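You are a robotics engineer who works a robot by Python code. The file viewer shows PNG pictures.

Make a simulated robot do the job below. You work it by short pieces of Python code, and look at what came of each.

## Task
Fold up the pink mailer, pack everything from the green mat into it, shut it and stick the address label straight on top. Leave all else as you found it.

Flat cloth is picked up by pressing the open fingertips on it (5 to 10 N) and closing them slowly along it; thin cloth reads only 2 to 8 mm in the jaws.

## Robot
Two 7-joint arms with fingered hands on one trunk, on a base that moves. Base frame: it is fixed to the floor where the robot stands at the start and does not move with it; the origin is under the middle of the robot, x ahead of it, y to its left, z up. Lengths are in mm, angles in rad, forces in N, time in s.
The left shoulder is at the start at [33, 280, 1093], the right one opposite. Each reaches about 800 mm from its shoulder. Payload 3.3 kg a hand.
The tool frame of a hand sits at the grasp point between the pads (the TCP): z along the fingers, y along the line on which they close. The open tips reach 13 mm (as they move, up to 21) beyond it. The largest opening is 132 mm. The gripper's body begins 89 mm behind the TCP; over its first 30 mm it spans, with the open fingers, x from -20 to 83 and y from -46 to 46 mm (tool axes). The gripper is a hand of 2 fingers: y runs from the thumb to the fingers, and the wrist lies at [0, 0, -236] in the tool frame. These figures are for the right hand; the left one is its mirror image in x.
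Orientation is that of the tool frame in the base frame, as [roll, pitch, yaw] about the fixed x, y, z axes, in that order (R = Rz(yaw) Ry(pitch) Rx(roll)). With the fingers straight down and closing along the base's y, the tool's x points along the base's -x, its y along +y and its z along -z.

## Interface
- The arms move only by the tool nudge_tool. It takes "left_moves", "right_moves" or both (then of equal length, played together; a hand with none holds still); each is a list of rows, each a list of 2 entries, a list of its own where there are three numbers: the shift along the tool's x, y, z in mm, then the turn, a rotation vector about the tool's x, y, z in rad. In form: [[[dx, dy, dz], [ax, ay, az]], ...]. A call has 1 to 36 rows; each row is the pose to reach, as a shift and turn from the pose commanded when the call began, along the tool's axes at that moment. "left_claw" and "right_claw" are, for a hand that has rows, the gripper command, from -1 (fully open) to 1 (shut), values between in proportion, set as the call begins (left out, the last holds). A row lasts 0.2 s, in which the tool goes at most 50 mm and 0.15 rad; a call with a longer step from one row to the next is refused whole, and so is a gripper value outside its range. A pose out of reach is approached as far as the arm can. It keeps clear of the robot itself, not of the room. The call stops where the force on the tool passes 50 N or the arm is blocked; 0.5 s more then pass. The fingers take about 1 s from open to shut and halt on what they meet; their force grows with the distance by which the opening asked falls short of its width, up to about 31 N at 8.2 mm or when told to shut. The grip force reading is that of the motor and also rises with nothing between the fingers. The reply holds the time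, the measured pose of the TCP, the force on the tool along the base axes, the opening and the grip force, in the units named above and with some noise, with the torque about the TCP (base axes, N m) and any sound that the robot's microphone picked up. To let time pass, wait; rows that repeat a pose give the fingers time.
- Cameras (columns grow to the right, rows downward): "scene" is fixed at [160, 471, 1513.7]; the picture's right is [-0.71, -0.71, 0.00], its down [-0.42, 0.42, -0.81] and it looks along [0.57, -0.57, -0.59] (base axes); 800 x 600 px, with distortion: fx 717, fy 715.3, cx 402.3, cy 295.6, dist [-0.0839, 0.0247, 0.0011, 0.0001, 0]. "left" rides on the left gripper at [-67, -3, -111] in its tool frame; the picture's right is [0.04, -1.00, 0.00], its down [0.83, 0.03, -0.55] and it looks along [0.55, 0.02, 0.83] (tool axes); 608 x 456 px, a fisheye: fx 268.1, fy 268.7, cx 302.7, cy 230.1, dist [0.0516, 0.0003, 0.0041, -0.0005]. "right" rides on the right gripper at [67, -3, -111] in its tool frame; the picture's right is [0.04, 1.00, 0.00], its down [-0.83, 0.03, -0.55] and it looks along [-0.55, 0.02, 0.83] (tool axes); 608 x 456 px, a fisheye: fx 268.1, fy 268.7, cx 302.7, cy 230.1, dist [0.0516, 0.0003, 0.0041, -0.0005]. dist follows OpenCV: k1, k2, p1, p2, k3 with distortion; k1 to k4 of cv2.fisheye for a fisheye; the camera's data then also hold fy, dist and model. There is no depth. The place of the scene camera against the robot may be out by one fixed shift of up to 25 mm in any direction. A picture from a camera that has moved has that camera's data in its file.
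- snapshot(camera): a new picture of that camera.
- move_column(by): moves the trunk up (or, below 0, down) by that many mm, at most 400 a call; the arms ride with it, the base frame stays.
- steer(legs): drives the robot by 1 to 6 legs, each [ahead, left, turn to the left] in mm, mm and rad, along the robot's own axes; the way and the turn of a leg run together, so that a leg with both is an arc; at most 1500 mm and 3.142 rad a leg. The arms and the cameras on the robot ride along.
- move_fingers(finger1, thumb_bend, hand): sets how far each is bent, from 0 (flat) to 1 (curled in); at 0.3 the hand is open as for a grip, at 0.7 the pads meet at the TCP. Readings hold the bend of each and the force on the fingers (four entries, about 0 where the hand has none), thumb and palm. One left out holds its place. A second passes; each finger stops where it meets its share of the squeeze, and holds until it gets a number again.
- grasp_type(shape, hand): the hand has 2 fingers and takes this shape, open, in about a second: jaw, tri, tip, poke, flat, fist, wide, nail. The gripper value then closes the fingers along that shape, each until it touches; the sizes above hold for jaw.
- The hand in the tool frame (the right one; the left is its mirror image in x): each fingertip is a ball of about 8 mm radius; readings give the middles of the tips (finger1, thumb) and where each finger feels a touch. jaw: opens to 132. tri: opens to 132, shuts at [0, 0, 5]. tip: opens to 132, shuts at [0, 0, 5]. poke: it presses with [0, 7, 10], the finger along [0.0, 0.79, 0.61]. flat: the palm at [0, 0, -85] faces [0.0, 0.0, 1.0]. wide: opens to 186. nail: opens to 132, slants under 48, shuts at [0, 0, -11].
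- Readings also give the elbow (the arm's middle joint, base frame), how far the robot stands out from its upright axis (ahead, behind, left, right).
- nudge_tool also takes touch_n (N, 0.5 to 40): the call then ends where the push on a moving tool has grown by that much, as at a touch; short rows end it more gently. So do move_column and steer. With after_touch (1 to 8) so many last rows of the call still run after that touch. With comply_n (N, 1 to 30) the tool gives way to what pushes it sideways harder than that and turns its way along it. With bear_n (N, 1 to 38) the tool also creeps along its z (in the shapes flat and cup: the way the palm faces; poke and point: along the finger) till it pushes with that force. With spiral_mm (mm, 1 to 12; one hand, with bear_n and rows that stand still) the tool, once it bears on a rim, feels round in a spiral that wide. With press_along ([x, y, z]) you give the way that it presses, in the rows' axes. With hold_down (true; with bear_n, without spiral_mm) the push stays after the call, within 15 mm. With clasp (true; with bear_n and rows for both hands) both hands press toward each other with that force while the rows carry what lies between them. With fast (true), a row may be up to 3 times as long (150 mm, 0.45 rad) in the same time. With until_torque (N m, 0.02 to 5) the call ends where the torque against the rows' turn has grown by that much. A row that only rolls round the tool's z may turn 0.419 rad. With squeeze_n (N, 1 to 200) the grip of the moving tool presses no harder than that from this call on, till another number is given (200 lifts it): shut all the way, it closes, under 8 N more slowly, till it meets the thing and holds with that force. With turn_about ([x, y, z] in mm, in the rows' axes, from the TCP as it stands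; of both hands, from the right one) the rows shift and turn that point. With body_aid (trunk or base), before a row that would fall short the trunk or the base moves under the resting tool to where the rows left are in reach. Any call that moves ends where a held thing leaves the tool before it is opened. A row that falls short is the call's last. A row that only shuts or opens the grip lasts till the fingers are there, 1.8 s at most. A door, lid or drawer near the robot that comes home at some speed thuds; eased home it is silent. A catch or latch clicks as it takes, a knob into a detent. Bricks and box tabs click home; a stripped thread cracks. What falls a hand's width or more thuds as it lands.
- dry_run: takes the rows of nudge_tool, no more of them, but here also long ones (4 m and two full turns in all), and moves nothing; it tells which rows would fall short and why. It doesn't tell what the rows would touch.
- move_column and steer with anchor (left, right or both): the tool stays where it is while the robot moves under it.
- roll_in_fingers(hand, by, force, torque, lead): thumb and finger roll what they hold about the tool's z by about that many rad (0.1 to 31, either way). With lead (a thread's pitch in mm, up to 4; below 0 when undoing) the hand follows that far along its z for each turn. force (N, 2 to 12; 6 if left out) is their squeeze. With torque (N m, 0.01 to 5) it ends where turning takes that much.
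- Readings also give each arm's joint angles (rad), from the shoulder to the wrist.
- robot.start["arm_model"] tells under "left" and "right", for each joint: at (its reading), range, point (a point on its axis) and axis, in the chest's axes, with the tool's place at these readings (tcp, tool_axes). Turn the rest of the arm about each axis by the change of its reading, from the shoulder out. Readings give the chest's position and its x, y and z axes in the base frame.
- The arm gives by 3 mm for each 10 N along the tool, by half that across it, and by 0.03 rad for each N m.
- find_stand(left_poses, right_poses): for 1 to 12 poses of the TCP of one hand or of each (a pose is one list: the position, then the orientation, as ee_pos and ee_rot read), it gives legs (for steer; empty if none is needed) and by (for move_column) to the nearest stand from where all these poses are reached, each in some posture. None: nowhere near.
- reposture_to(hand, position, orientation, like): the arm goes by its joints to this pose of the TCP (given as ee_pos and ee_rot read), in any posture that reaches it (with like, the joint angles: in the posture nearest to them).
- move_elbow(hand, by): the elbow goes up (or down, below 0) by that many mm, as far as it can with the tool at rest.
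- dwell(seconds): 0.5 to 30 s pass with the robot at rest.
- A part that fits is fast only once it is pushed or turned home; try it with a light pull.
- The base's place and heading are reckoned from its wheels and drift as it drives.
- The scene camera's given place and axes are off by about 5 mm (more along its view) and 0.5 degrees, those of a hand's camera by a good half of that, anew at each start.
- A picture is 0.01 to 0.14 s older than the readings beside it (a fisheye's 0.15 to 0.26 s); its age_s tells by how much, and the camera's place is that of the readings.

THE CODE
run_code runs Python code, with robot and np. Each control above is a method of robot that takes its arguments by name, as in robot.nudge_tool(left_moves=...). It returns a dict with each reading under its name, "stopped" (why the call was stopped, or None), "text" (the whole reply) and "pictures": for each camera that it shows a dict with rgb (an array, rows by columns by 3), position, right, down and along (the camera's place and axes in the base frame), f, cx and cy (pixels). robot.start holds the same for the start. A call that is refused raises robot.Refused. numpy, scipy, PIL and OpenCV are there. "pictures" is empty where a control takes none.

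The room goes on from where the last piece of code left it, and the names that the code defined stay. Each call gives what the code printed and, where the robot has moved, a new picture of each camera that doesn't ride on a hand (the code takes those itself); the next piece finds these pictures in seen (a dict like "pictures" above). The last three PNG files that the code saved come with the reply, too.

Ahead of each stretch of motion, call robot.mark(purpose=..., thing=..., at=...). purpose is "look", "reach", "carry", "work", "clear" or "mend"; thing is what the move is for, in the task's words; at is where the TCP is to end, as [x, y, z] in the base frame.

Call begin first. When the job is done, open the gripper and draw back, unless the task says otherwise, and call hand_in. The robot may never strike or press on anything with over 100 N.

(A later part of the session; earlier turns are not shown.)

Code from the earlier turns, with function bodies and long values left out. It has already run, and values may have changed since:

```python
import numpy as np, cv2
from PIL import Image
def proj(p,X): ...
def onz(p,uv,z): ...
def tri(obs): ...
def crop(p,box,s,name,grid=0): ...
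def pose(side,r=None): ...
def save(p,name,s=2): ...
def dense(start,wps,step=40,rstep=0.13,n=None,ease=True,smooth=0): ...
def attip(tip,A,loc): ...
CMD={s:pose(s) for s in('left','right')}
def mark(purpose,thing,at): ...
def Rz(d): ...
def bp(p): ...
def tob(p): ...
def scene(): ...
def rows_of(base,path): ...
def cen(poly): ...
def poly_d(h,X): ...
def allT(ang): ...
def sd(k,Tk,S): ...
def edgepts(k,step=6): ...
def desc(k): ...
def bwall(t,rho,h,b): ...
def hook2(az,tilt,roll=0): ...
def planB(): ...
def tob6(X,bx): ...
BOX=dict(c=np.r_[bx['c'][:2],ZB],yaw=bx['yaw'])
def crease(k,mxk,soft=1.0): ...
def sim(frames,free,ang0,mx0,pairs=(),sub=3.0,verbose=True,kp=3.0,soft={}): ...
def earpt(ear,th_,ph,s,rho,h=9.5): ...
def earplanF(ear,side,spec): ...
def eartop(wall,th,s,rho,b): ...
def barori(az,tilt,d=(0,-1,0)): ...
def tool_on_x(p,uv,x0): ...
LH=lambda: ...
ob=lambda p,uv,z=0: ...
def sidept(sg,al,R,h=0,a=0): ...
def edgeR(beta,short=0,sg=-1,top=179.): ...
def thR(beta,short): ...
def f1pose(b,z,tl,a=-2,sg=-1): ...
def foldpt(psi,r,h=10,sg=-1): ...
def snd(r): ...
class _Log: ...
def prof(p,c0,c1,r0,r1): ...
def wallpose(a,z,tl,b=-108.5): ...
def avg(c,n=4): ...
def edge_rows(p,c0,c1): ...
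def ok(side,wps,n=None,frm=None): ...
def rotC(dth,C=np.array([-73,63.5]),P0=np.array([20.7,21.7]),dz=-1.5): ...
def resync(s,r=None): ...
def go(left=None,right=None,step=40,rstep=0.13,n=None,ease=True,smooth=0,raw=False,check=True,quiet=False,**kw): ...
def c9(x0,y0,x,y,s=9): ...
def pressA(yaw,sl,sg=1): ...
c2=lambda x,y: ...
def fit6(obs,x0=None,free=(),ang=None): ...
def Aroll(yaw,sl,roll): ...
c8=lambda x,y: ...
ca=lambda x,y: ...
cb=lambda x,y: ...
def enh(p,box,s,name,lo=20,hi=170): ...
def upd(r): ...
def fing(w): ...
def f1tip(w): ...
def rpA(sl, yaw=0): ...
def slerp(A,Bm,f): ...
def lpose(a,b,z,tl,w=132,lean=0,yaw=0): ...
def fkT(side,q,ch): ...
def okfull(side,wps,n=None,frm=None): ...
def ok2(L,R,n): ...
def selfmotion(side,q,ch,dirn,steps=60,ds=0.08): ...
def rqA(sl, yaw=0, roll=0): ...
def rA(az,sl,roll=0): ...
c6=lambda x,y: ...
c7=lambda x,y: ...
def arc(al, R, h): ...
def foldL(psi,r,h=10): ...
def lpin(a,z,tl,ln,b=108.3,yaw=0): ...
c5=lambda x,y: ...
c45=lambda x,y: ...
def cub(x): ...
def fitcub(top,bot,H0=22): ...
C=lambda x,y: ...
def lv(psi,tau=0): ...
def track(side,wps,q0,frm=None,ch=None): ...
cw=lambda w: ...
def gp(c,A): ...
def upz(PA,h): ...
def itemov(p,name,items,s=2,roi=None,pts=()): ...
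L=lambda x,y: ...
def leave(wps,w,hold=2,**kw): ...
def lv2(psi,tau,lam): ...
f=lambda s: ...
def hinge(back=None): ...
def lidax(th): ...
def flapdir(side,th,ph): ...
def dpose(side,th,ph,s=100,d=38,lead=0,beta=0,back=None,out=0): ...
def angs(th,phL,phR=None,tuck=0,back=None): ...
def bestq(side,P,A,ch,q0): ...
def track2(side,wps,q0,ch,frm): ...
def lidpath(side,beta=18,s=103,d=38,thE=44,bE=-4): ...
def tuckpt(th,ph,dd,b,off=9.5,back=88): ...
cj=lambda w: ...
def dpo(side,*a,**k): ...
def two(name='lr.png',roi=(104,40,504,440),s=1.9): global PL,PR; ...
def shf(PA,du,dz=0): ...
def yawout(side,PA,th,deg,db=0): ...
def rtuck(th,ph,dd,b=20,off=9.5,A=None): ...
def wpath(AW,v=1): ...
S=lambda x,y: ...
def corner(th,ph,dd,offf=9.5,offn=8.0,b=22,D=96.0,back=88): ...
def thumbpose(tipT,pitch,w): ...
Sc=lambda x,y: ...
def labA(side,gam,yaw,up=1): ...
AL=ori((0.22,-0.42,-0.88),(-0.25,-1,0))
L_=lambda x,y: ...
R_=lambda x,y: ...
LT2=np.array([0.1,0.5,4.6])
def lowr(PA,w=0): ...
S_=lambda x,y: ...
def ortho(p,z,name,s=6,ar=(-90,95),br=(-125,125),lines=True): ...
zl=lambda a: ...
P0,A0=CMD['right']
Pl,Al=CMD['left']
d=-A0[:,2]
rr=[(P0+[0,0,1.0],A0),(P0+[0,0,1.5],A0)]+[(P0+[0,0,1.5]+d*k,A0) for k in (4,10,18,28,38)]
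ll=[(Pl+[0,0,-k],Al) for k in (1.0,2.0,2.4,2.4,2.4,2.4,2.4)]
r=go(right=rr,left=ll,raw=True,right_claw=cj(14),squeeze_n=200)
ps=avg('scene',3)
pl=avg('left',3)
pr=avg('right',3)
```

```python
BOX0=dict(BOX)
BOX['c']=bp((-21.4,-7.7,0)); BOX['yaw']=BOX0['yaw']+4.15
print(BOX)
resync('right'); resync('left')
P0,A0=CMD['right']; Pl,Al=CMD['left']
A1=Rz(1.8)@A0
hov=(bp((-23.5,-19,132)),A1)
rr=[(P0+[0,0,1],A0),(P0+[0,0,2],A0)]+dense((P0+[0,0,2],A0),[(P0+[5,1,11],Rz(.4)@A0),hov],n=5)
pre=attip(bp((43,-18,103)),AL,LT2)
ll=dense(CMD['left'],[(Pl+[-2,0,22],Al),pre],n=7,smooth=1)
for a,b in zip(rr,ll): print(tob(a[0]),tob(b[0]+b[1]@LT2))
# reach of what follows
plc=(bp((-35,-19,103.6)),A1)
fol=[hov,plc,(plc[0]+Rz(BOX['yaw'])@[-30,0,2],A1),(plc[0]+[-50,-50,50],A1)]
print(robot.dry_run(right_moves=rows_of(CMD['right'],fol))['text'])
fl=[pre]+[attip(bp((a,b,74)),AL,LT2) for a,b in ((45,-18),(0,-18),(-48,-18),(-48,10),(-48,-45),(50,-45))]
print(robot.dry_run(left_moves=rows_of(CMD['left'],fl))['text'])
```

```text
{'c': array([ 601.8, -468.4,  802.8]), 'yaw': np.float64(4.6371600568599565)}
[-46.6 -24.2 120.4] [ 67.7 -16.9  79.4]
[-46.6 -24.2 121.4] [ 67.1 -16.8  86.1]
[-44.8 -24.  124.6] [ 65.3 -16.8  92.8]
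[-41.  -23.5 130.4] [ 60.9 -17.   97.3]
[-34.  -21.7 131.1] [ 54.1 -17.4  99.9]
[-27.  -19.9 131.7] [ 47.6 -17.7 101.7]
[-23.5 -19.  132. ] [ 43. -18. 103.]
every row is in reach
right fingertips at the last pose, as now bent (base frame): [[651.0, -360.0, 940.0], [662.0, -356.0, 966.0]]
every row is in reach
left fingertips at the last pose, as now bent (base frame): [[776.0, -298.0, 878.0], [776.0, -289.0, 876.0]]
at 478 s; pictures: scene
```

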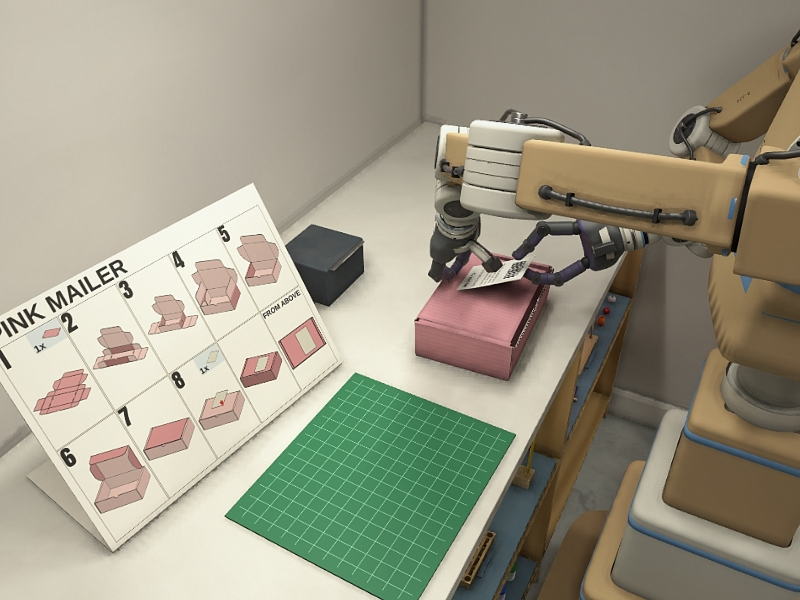

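```python
mark('mend','address label',hov[0])
r=go(right=rr[:2]+[(P0+[0,0,2.5],A0)],left=ll[:3],raw=True,right_claw=1,squeeze_n=16)
assert r['right_grip_width']<1.5
r=go(right=rr[2:],left=ll[3:]+[ll[-1]],raw=True)
ps=avg('scene',3); pl=avg('left',3); pr=avg('right',3)
crop(ps,(390,200,590,380),7,'s.png'); save(pl,'l.png',2.5); save(pr,'r.png',2.5)
for s in('left','right'): print(tob(pose(s)[0]))
```

```text
NOTE ['stops so far: 1, the hardest at 54 N']
t 478.8 stopped: None {}
left P [ 667.4 -477.2  897.8] z [0.22, -0.42, -0.88] y [-0.34, -0.88, 0.33] F [0.5 0.  0.8] w 0.0 gf 16.6 ff [0.0, 0.0, 0.1, 0.0, 0.0, 0.0]
    q [1.538, 0.009, -1.943, 1.14, -0.723, 0.059, 0.904] elbow [ 485.5 -195.1 1239.7] tips [[-0.2, 7.6, 5.6], [0.1, -2.7, 3.6]]
right P [ 556.8 -495.5  921.4] z [0.83, 0.43, -0.35] y [-0.39, 0.0, -0.92] F [0.3 0.6 0.1] w 6.6 gf 15.9 ff [4.3, 0.0, 0.0, 0.1, 10.4, 0.1]
    q [0.667, 0.431, -1.944, 2.035, 1.255, -0.777, -2.653] elbow [ 348.6 -825.3 1034.4] tips [[-0.9, 8.4, 3.6], [-0.4, -4.5, 2.0]]
Traceback (most recent call last):
  File "code327", line 4, in <module>
    assert r['right_grip_width']<1.5
           ^^^^^^^^^^^^^^^^^^^^^^^^^
AssertionError
at 479 s; pictures: scene
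```

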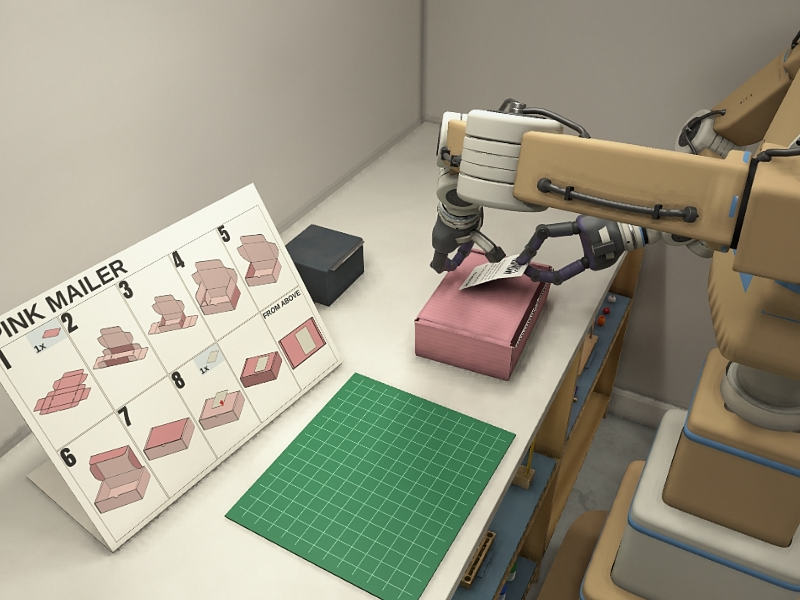

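```python
ps=avg('scene',3); pl=avg('left',3); pr=avg('right',3)
crop(ps,(390,200,590,380),7,'s.png'); save(pl,'l.png',2.5); save(pr,'r.png',2.5)
print(r['text'])
```

```text
time: 478.8
left_ee_pos: [778.7, -258.5, 897.8]
left_ee_rot: [2.782, -0.341, 0.055]
left_ft_force: [0.5, 0.2, 0.8]
left_torque: [-0.01, -0.04, 0.02]
left_grip_width: 0.0
left_grip_force: 16.6
left_shape: wide
left_bend: [0.71, 0.7]
left_finger forces: [0.0, 0.0, 0.1, 0.0, 0.0, 0.0]
left_fingertips: [[-0.2, 7.6, 5.6], [0.1, -2.7, 3.6]]
left_joint angles: [1.538, 0.009, -1.943, 1.14, -0.723, 0.059, 0.904]
left_elbow: [521.5, -42.8, 1239.7]
right_ee_pos: [678.4, -308.7, 921.4]
right_ee_rot: [-1.934, 0.171, -0.859]
right_ft_force: [0.1, 0.7, 0.1]
right_torque: [0.0, 0.02, -0.01]
right_grip_width: 6.6
right_grip_force: 15.9
right_shape: jaw
right_bend: [0.71, 0.72]
right_finger forces: [4.3, 0.0, 0.0, 0.1, 10.4, 0.1]
right_fingertips: [[-0.9, 8.4, 3.6], [-0.4, -4.5, 2.0]]
right_touch: [[0.3, 2.2, 2.5], [-0.3, 2.1, 2.0]]
right_joint angles: [0.667, 0.431, -1.944, 2.035, 1.255, -0.777, -2.653]
right_elbow: [577.1, -685.3, 1034.4]
left joints allow a turn about the tool's z of: [4.363, -3.316]
right joints allow a turn about the tool's z of: [5.934, -0.349]
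trunk travel left (down, up): [-541.0, 220.0]
robot x, y, heading: [299.0, -376.5, 0.294]
stands out: [515.0, 301.0, 340.0, 443.0]
chest position: [302.0, -375.6, 1258.9]
chest axes: [[0.9578, 0.2871, -0.0155], [-0.2871, 0.9579, 0.0007], [0.015, 0.0038, 0.9999]]
stops so far: 1, the hardest at 54 N
at 479 s; pictures: s.png, l.png, r.png
```

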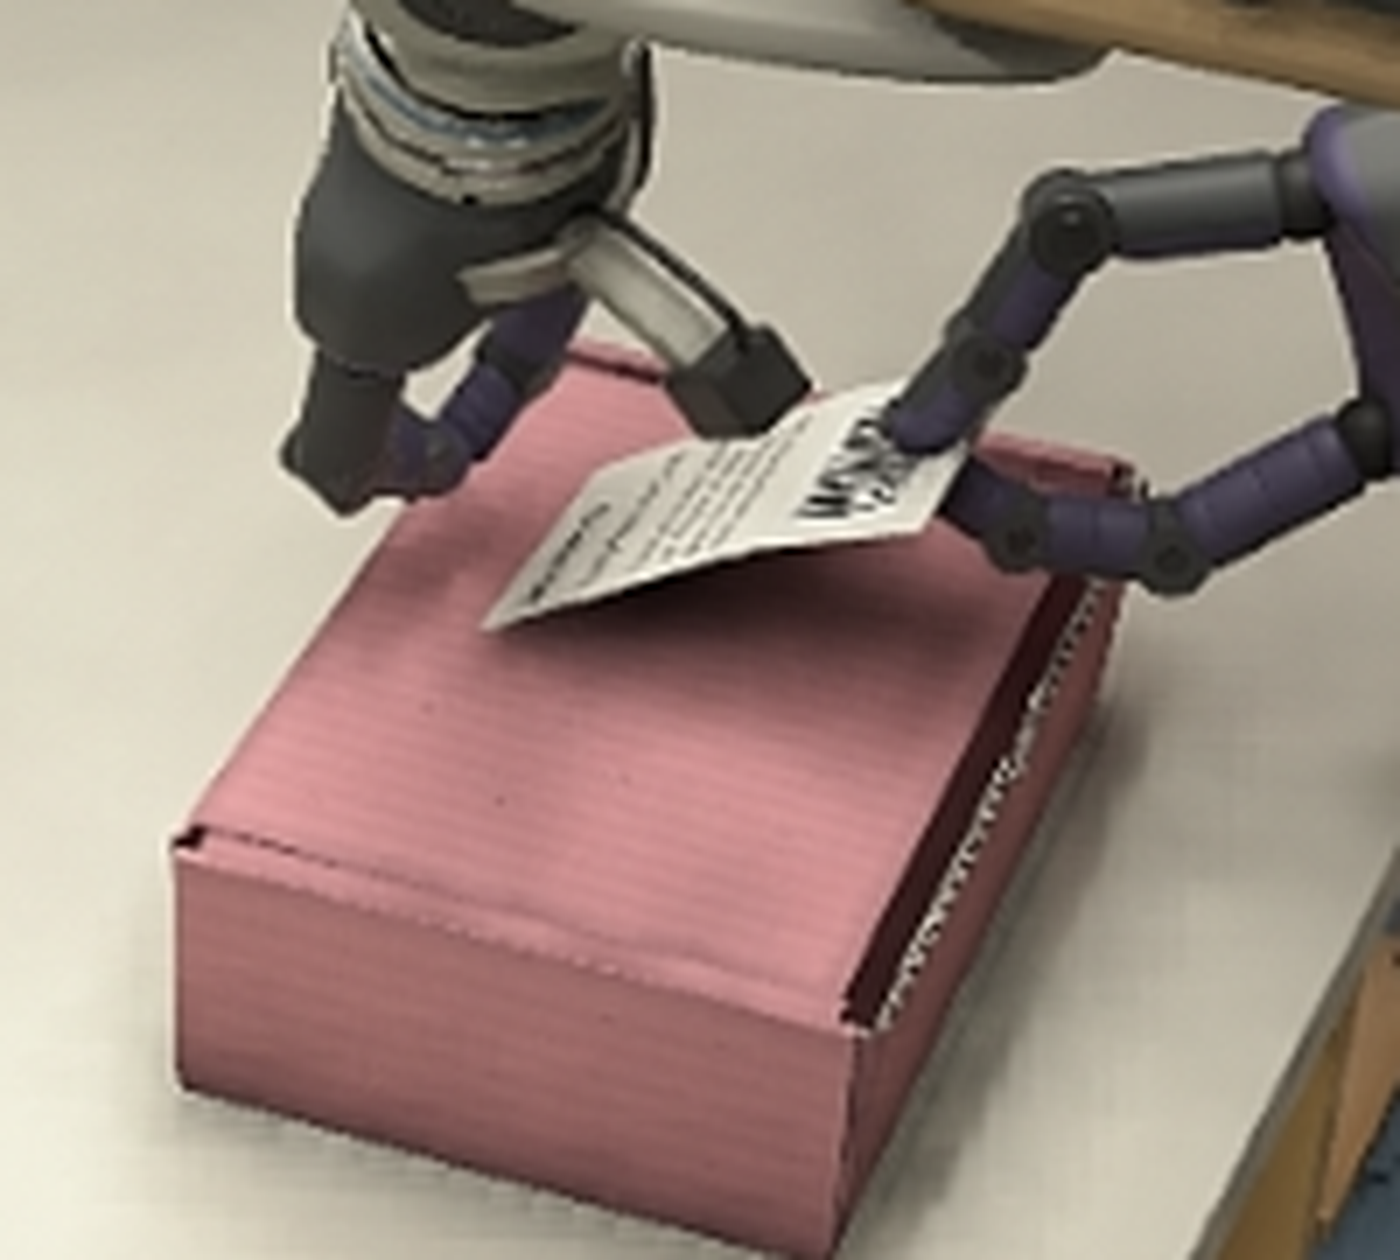

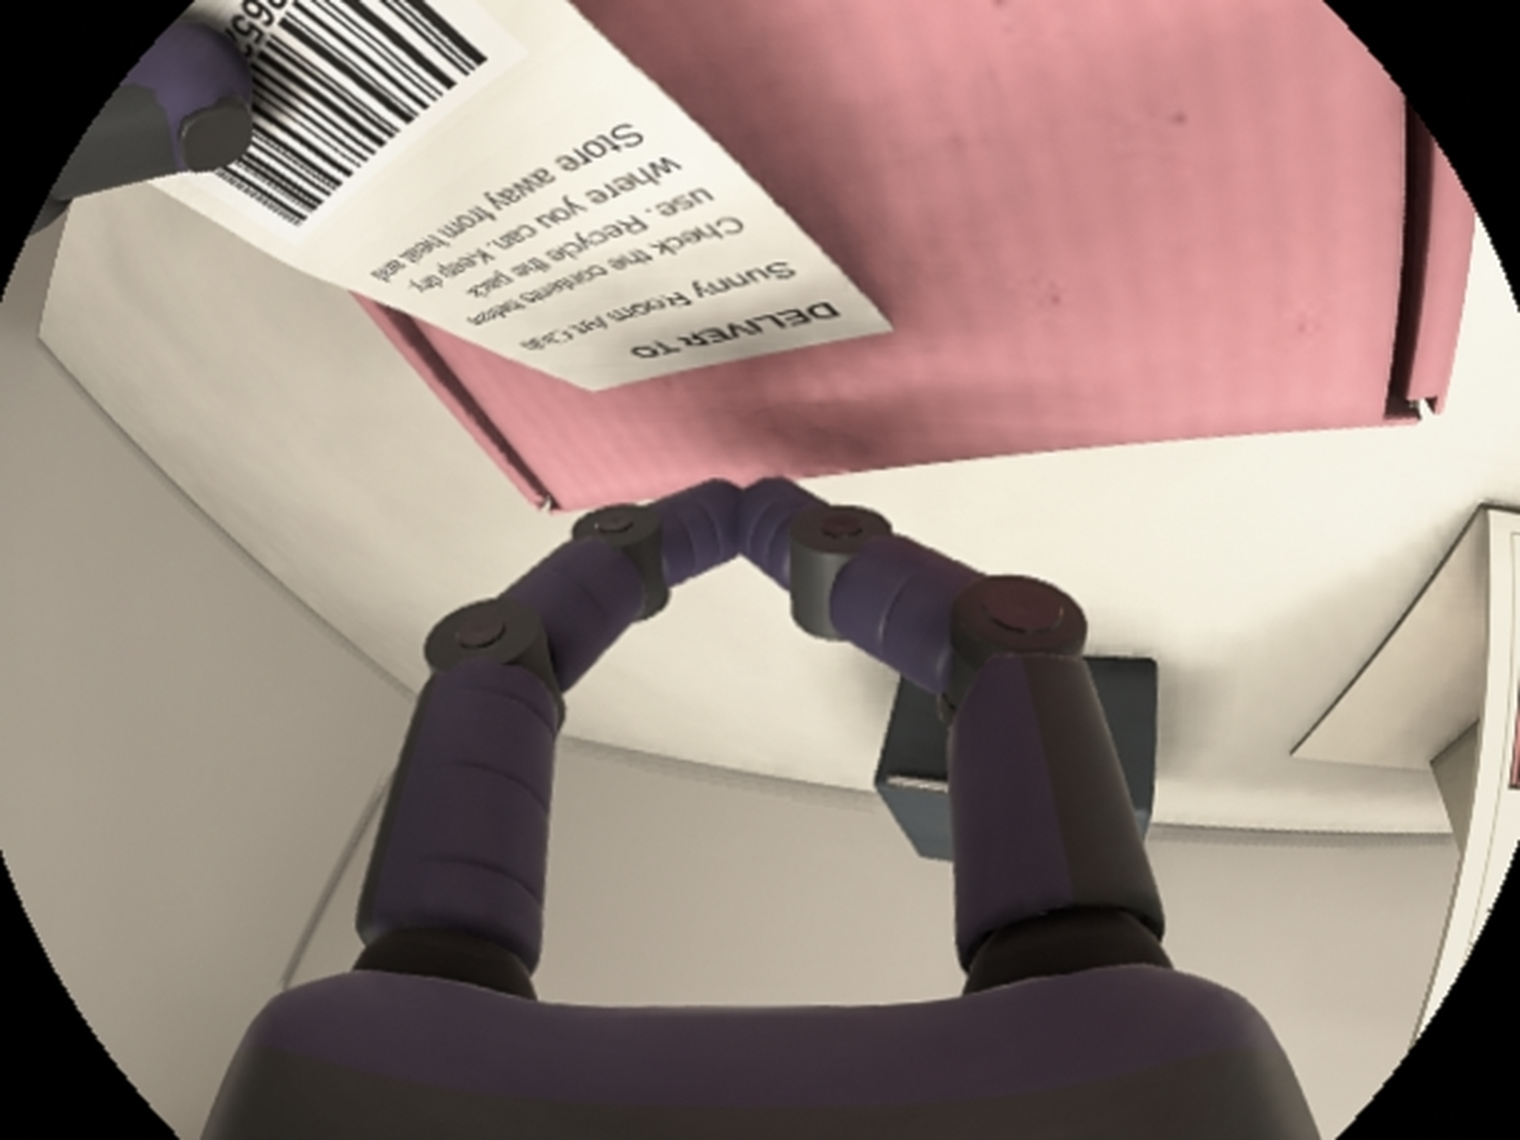

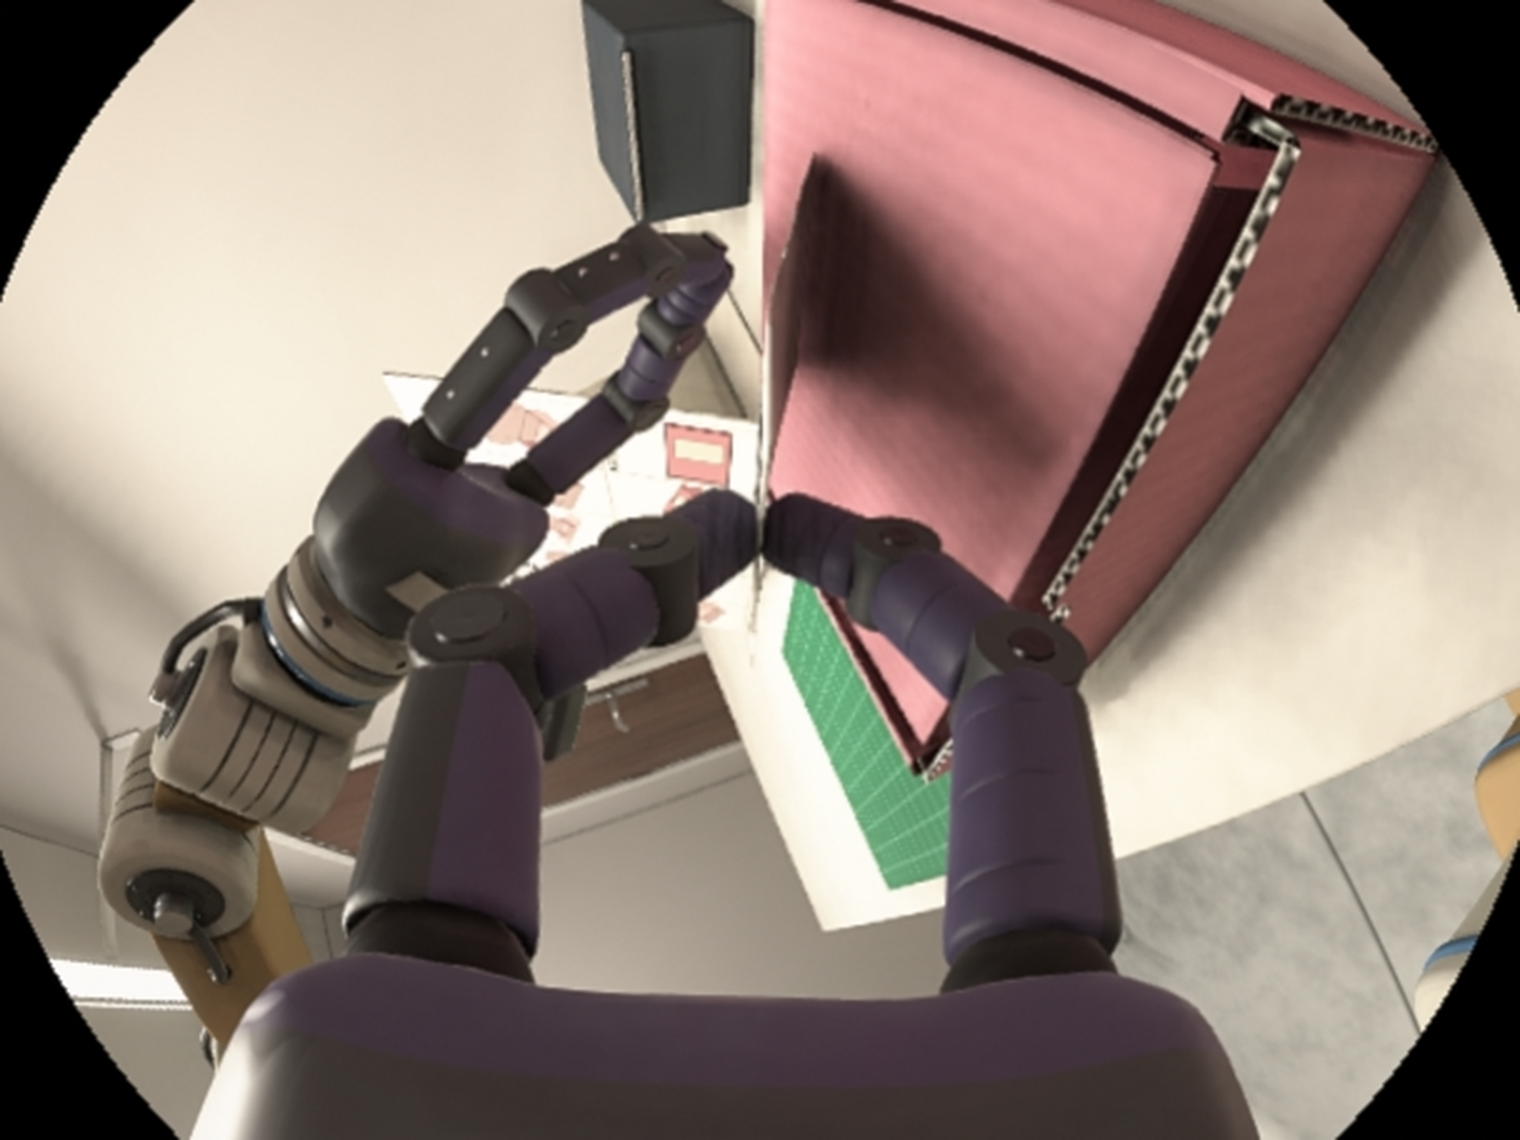

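```python
r=go(right=rr[2:],left=ll[3:]+[ll[-1]],raw=True)
ps=avg('scene',3); pl=avg('left',3); pr=avg('right',3)
crop(ps,(390,200,590,380),7,'s.png'); save(pl,'l.png',2.5); save(pr,'r.png',2.5)
for s in('left','right'): print(tob(pose(s)[0]))
```

```text
NOTE ['stops so far: 1, the hardest at 54 N']
t 480.3 stopped: None {}
left P [ 645.4 -478.7  907.6] z [0.22, -0.42, -0.88] y [-0.34, -0.88, 0.33] F [ 0.1 -0.6 -0.1] w 0.0 gf 15.9 ff [0.0, 0.0, 0.0, 0.0, 0.1, 0.0]
    q [1.559, 0.054, -1.908, 1.295, -0.754, -0.026, 0.969] elbow [ 490.5 -179.9 1243.3] tips [[-0.2, 7.6, 5.6], [0.1, -2.7, 3.6]]
right P [ 578.1 -486.3  933.7] z [0.82, 0.45, -0.35] y [-0.39, -0.0, -0.92] F [ 0.1 -0.6 -0.2] w 3.5 gf 16.6 ff [10.6, 0.0, 0.0, 0.0, 11.4, 0.0]
    q [0.754, 0.445, -1.916, 2.019, 1.101, -0.829, -2.508] elbow [ 369.9 -829.3 1051.2] tips [[-0.9, 8.4, 3.6], [0.6, -4.2, 3.1]]
[ 42.7 -13.8 104.8]
[-25.  -16.  130.9]
at 480 s; pictures: scene, s.png, l.png, r.png
```

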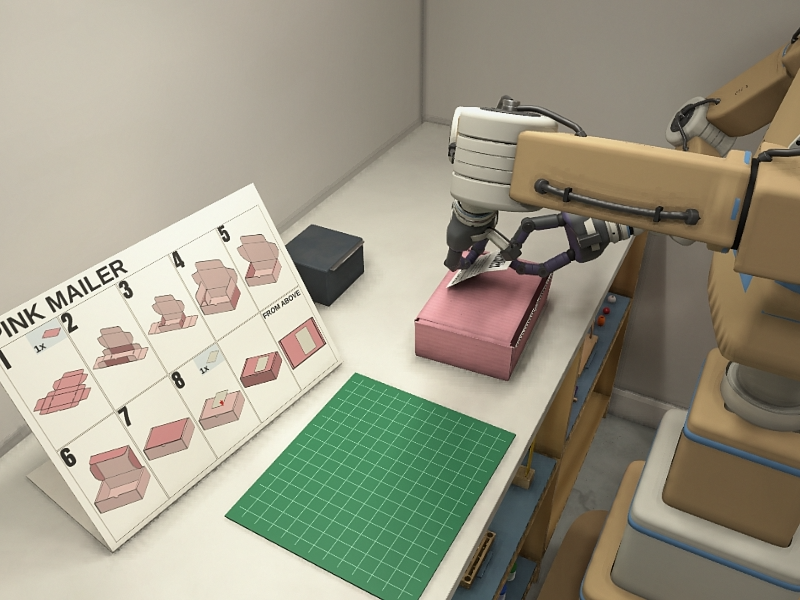

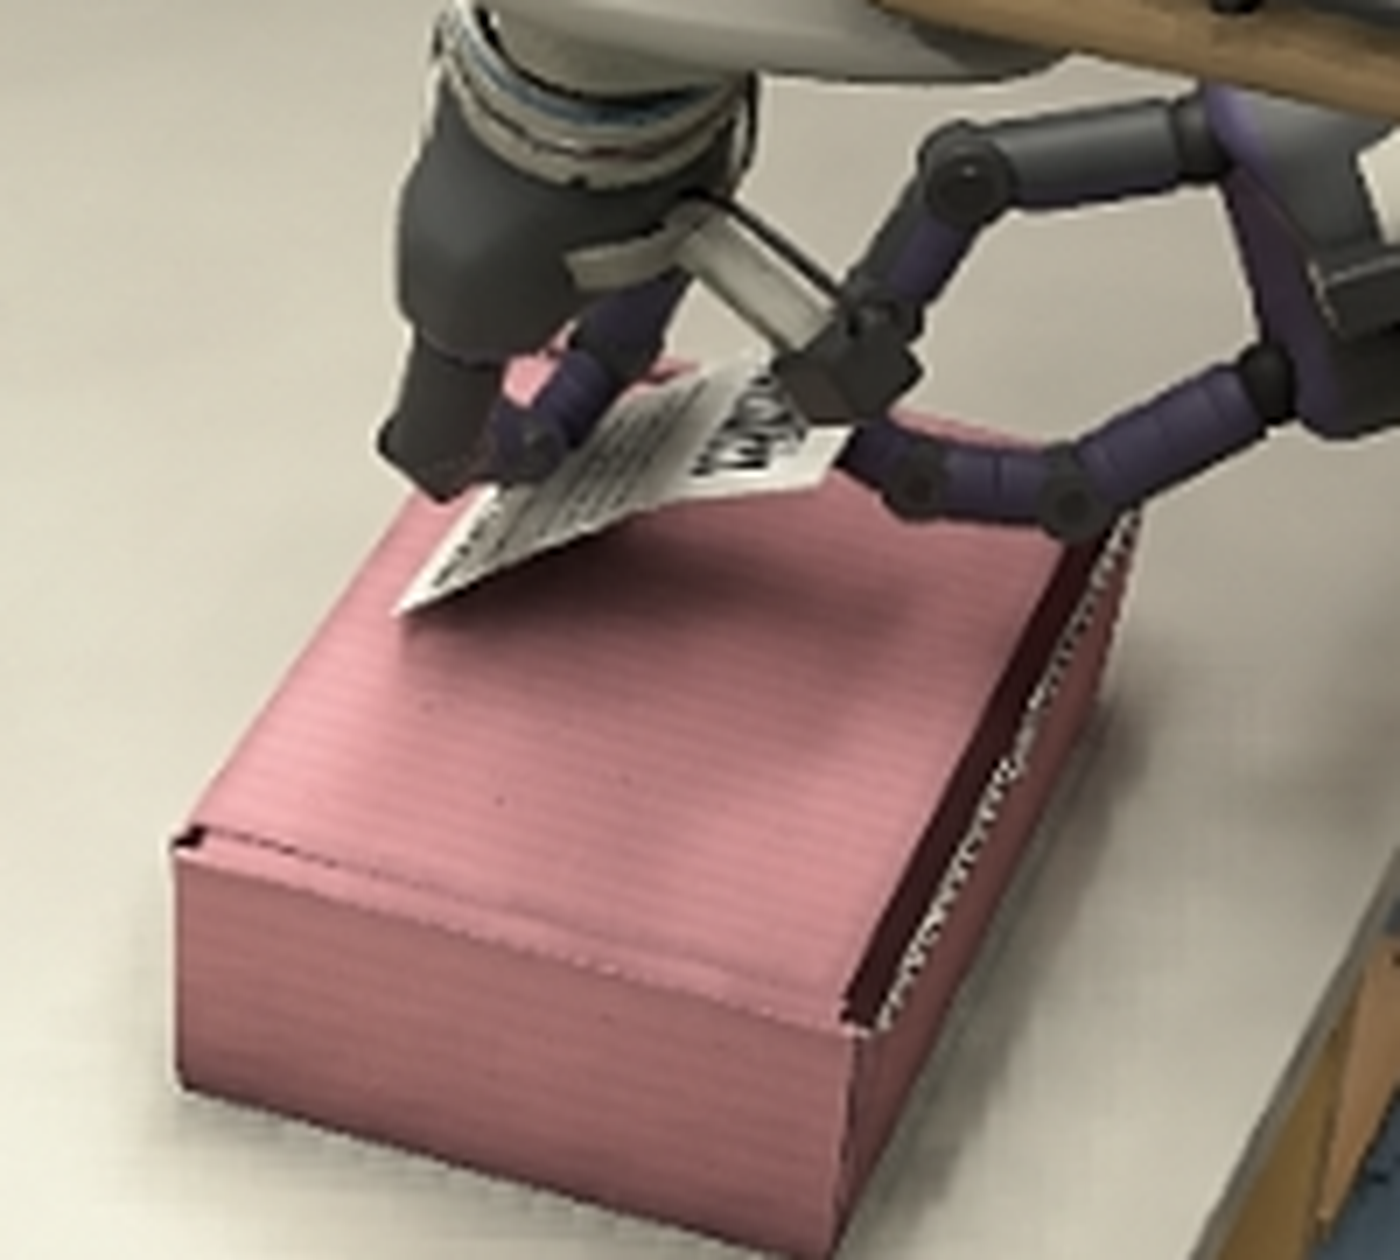

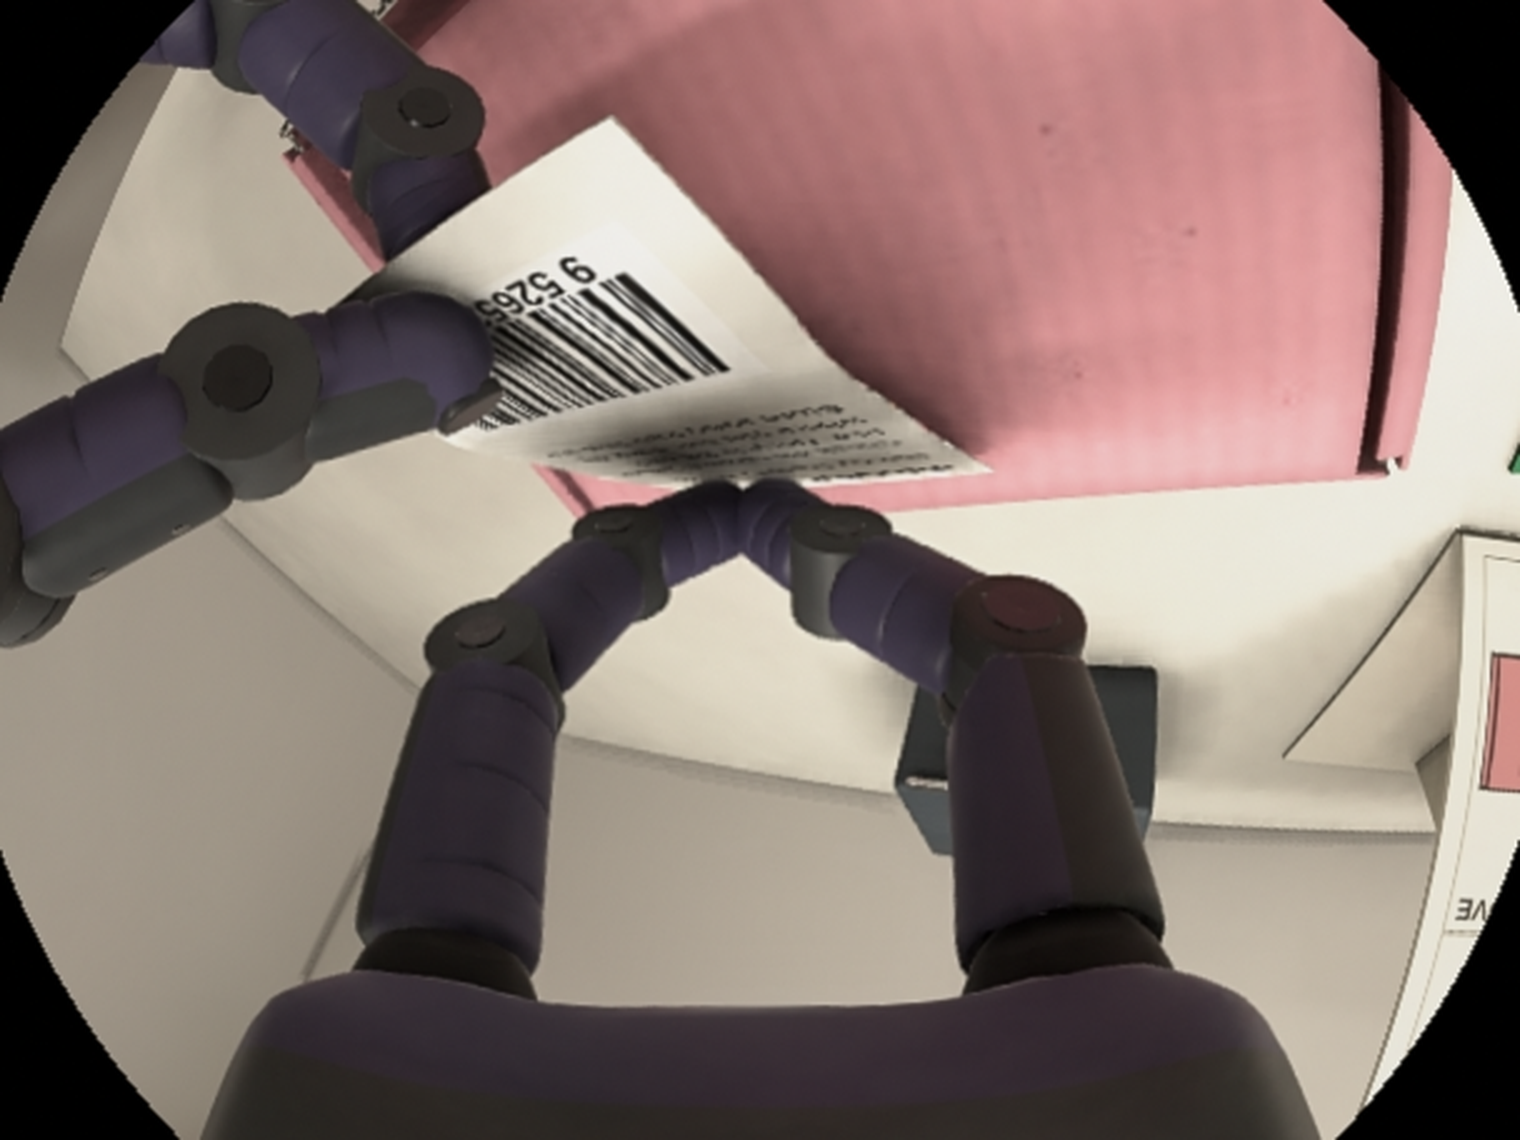

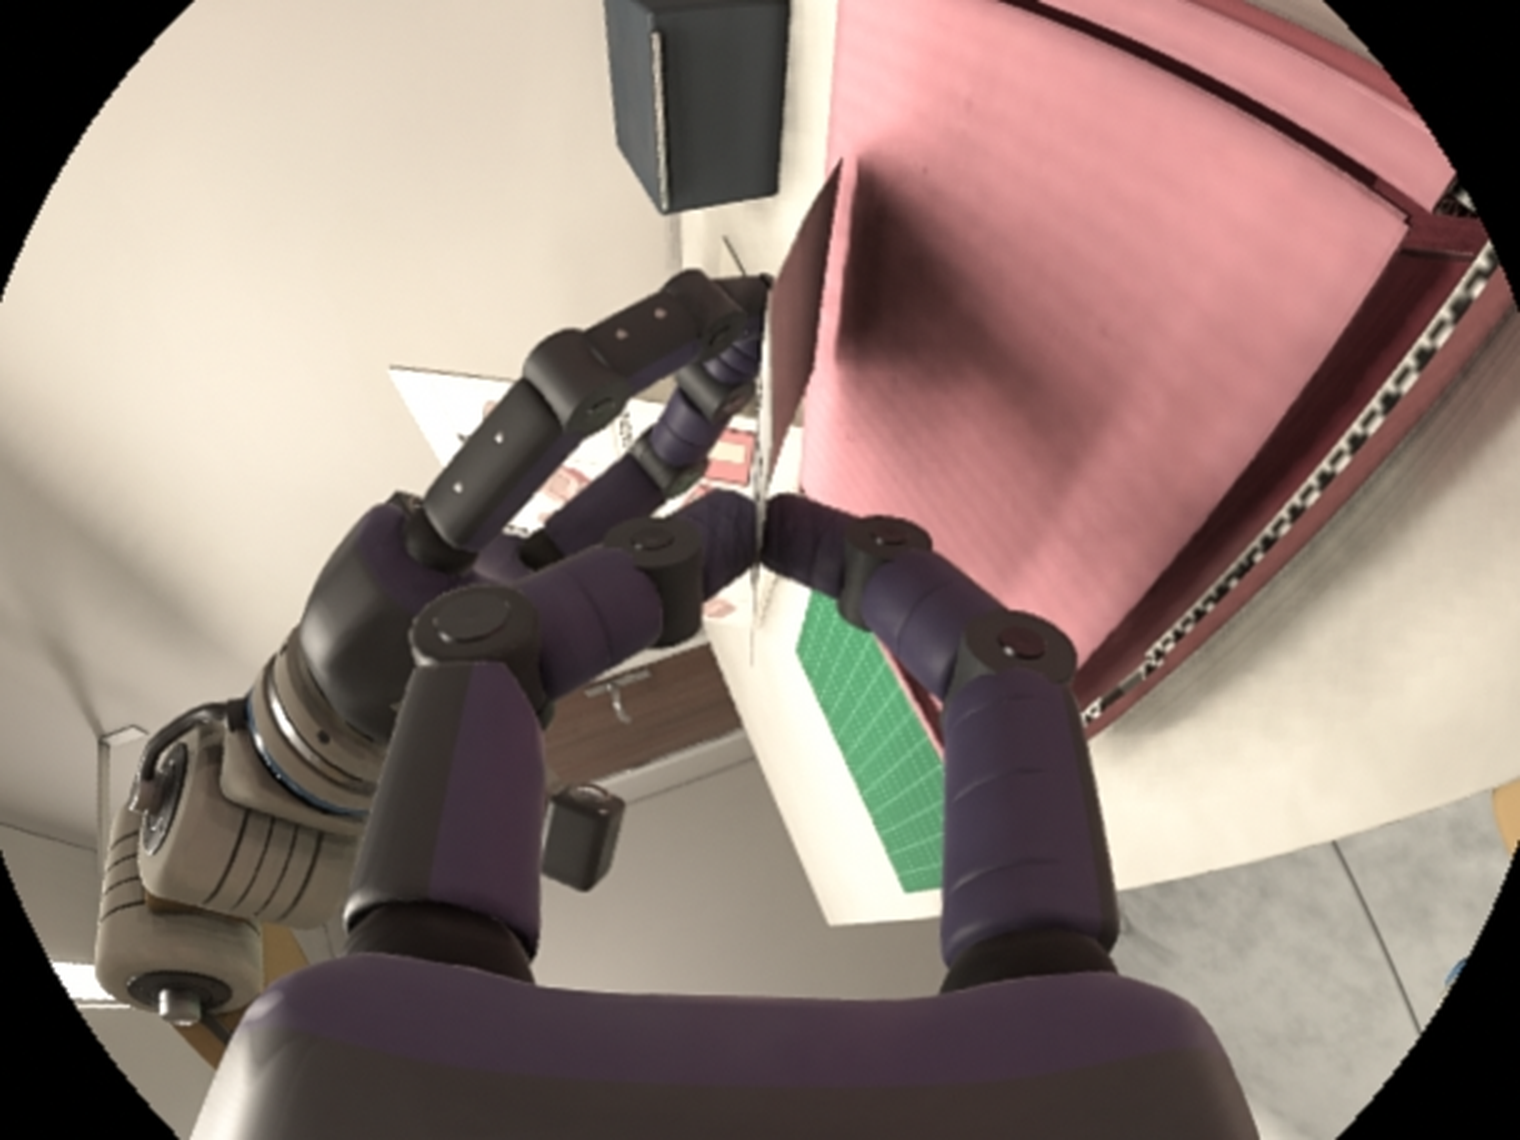

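```python
S_=lambda x,y:c9(390,200,x,y,7)
FL=tri([(ps,S_(391,615)),(pl,L(995,470)),(pr,L(811,372))]); NL=tri([(ps,S_(817,486)),(pl,L(612,116)),(pr,L(752,668))])
print(tob(FL[0]),FL[1],tob(NL[0]),NL[1])
print('far edge L',[tob(onz(pl,L(*q),FL[0][2])[0]) for q in ((995,470),(900,478),(810,484))])
print('far R',[tob(onz(pr,L(*q),FL[0][2])[0]) for q in ((843,156),(811,372))])
print('lid back L',[tob(onz(pl,L(*q),867)[0]) for q in ((1385,476),(1100,493),(895,509))])
ortho(pl,zl,'a.png'); ortho(ps,zl,'b.png'); ortho(pr,zl,'c.png');
```

```text
[60.6 23.2 73.3] [1.0, 0.5, 1.3] [-32.7  22.9 132.6] [1.6, 0.6, 1.3]
far edge L [array([60. , 23. , 73.3]), array([59.5,  1.8, 73.3]), array([ 58.3, -20.3,  73.3])]
far R [array([ 56.9, -54. ,  73.3]), array([63.2, 24.7, 73.3])]
lid back L [array([ 77.8, 107. ,  64.2]), array([77.8, 42.9, 64.2]), array([77.8, -7.5, 64.2])]
at 480 s; pictures: a.png, b.png, c.png
```

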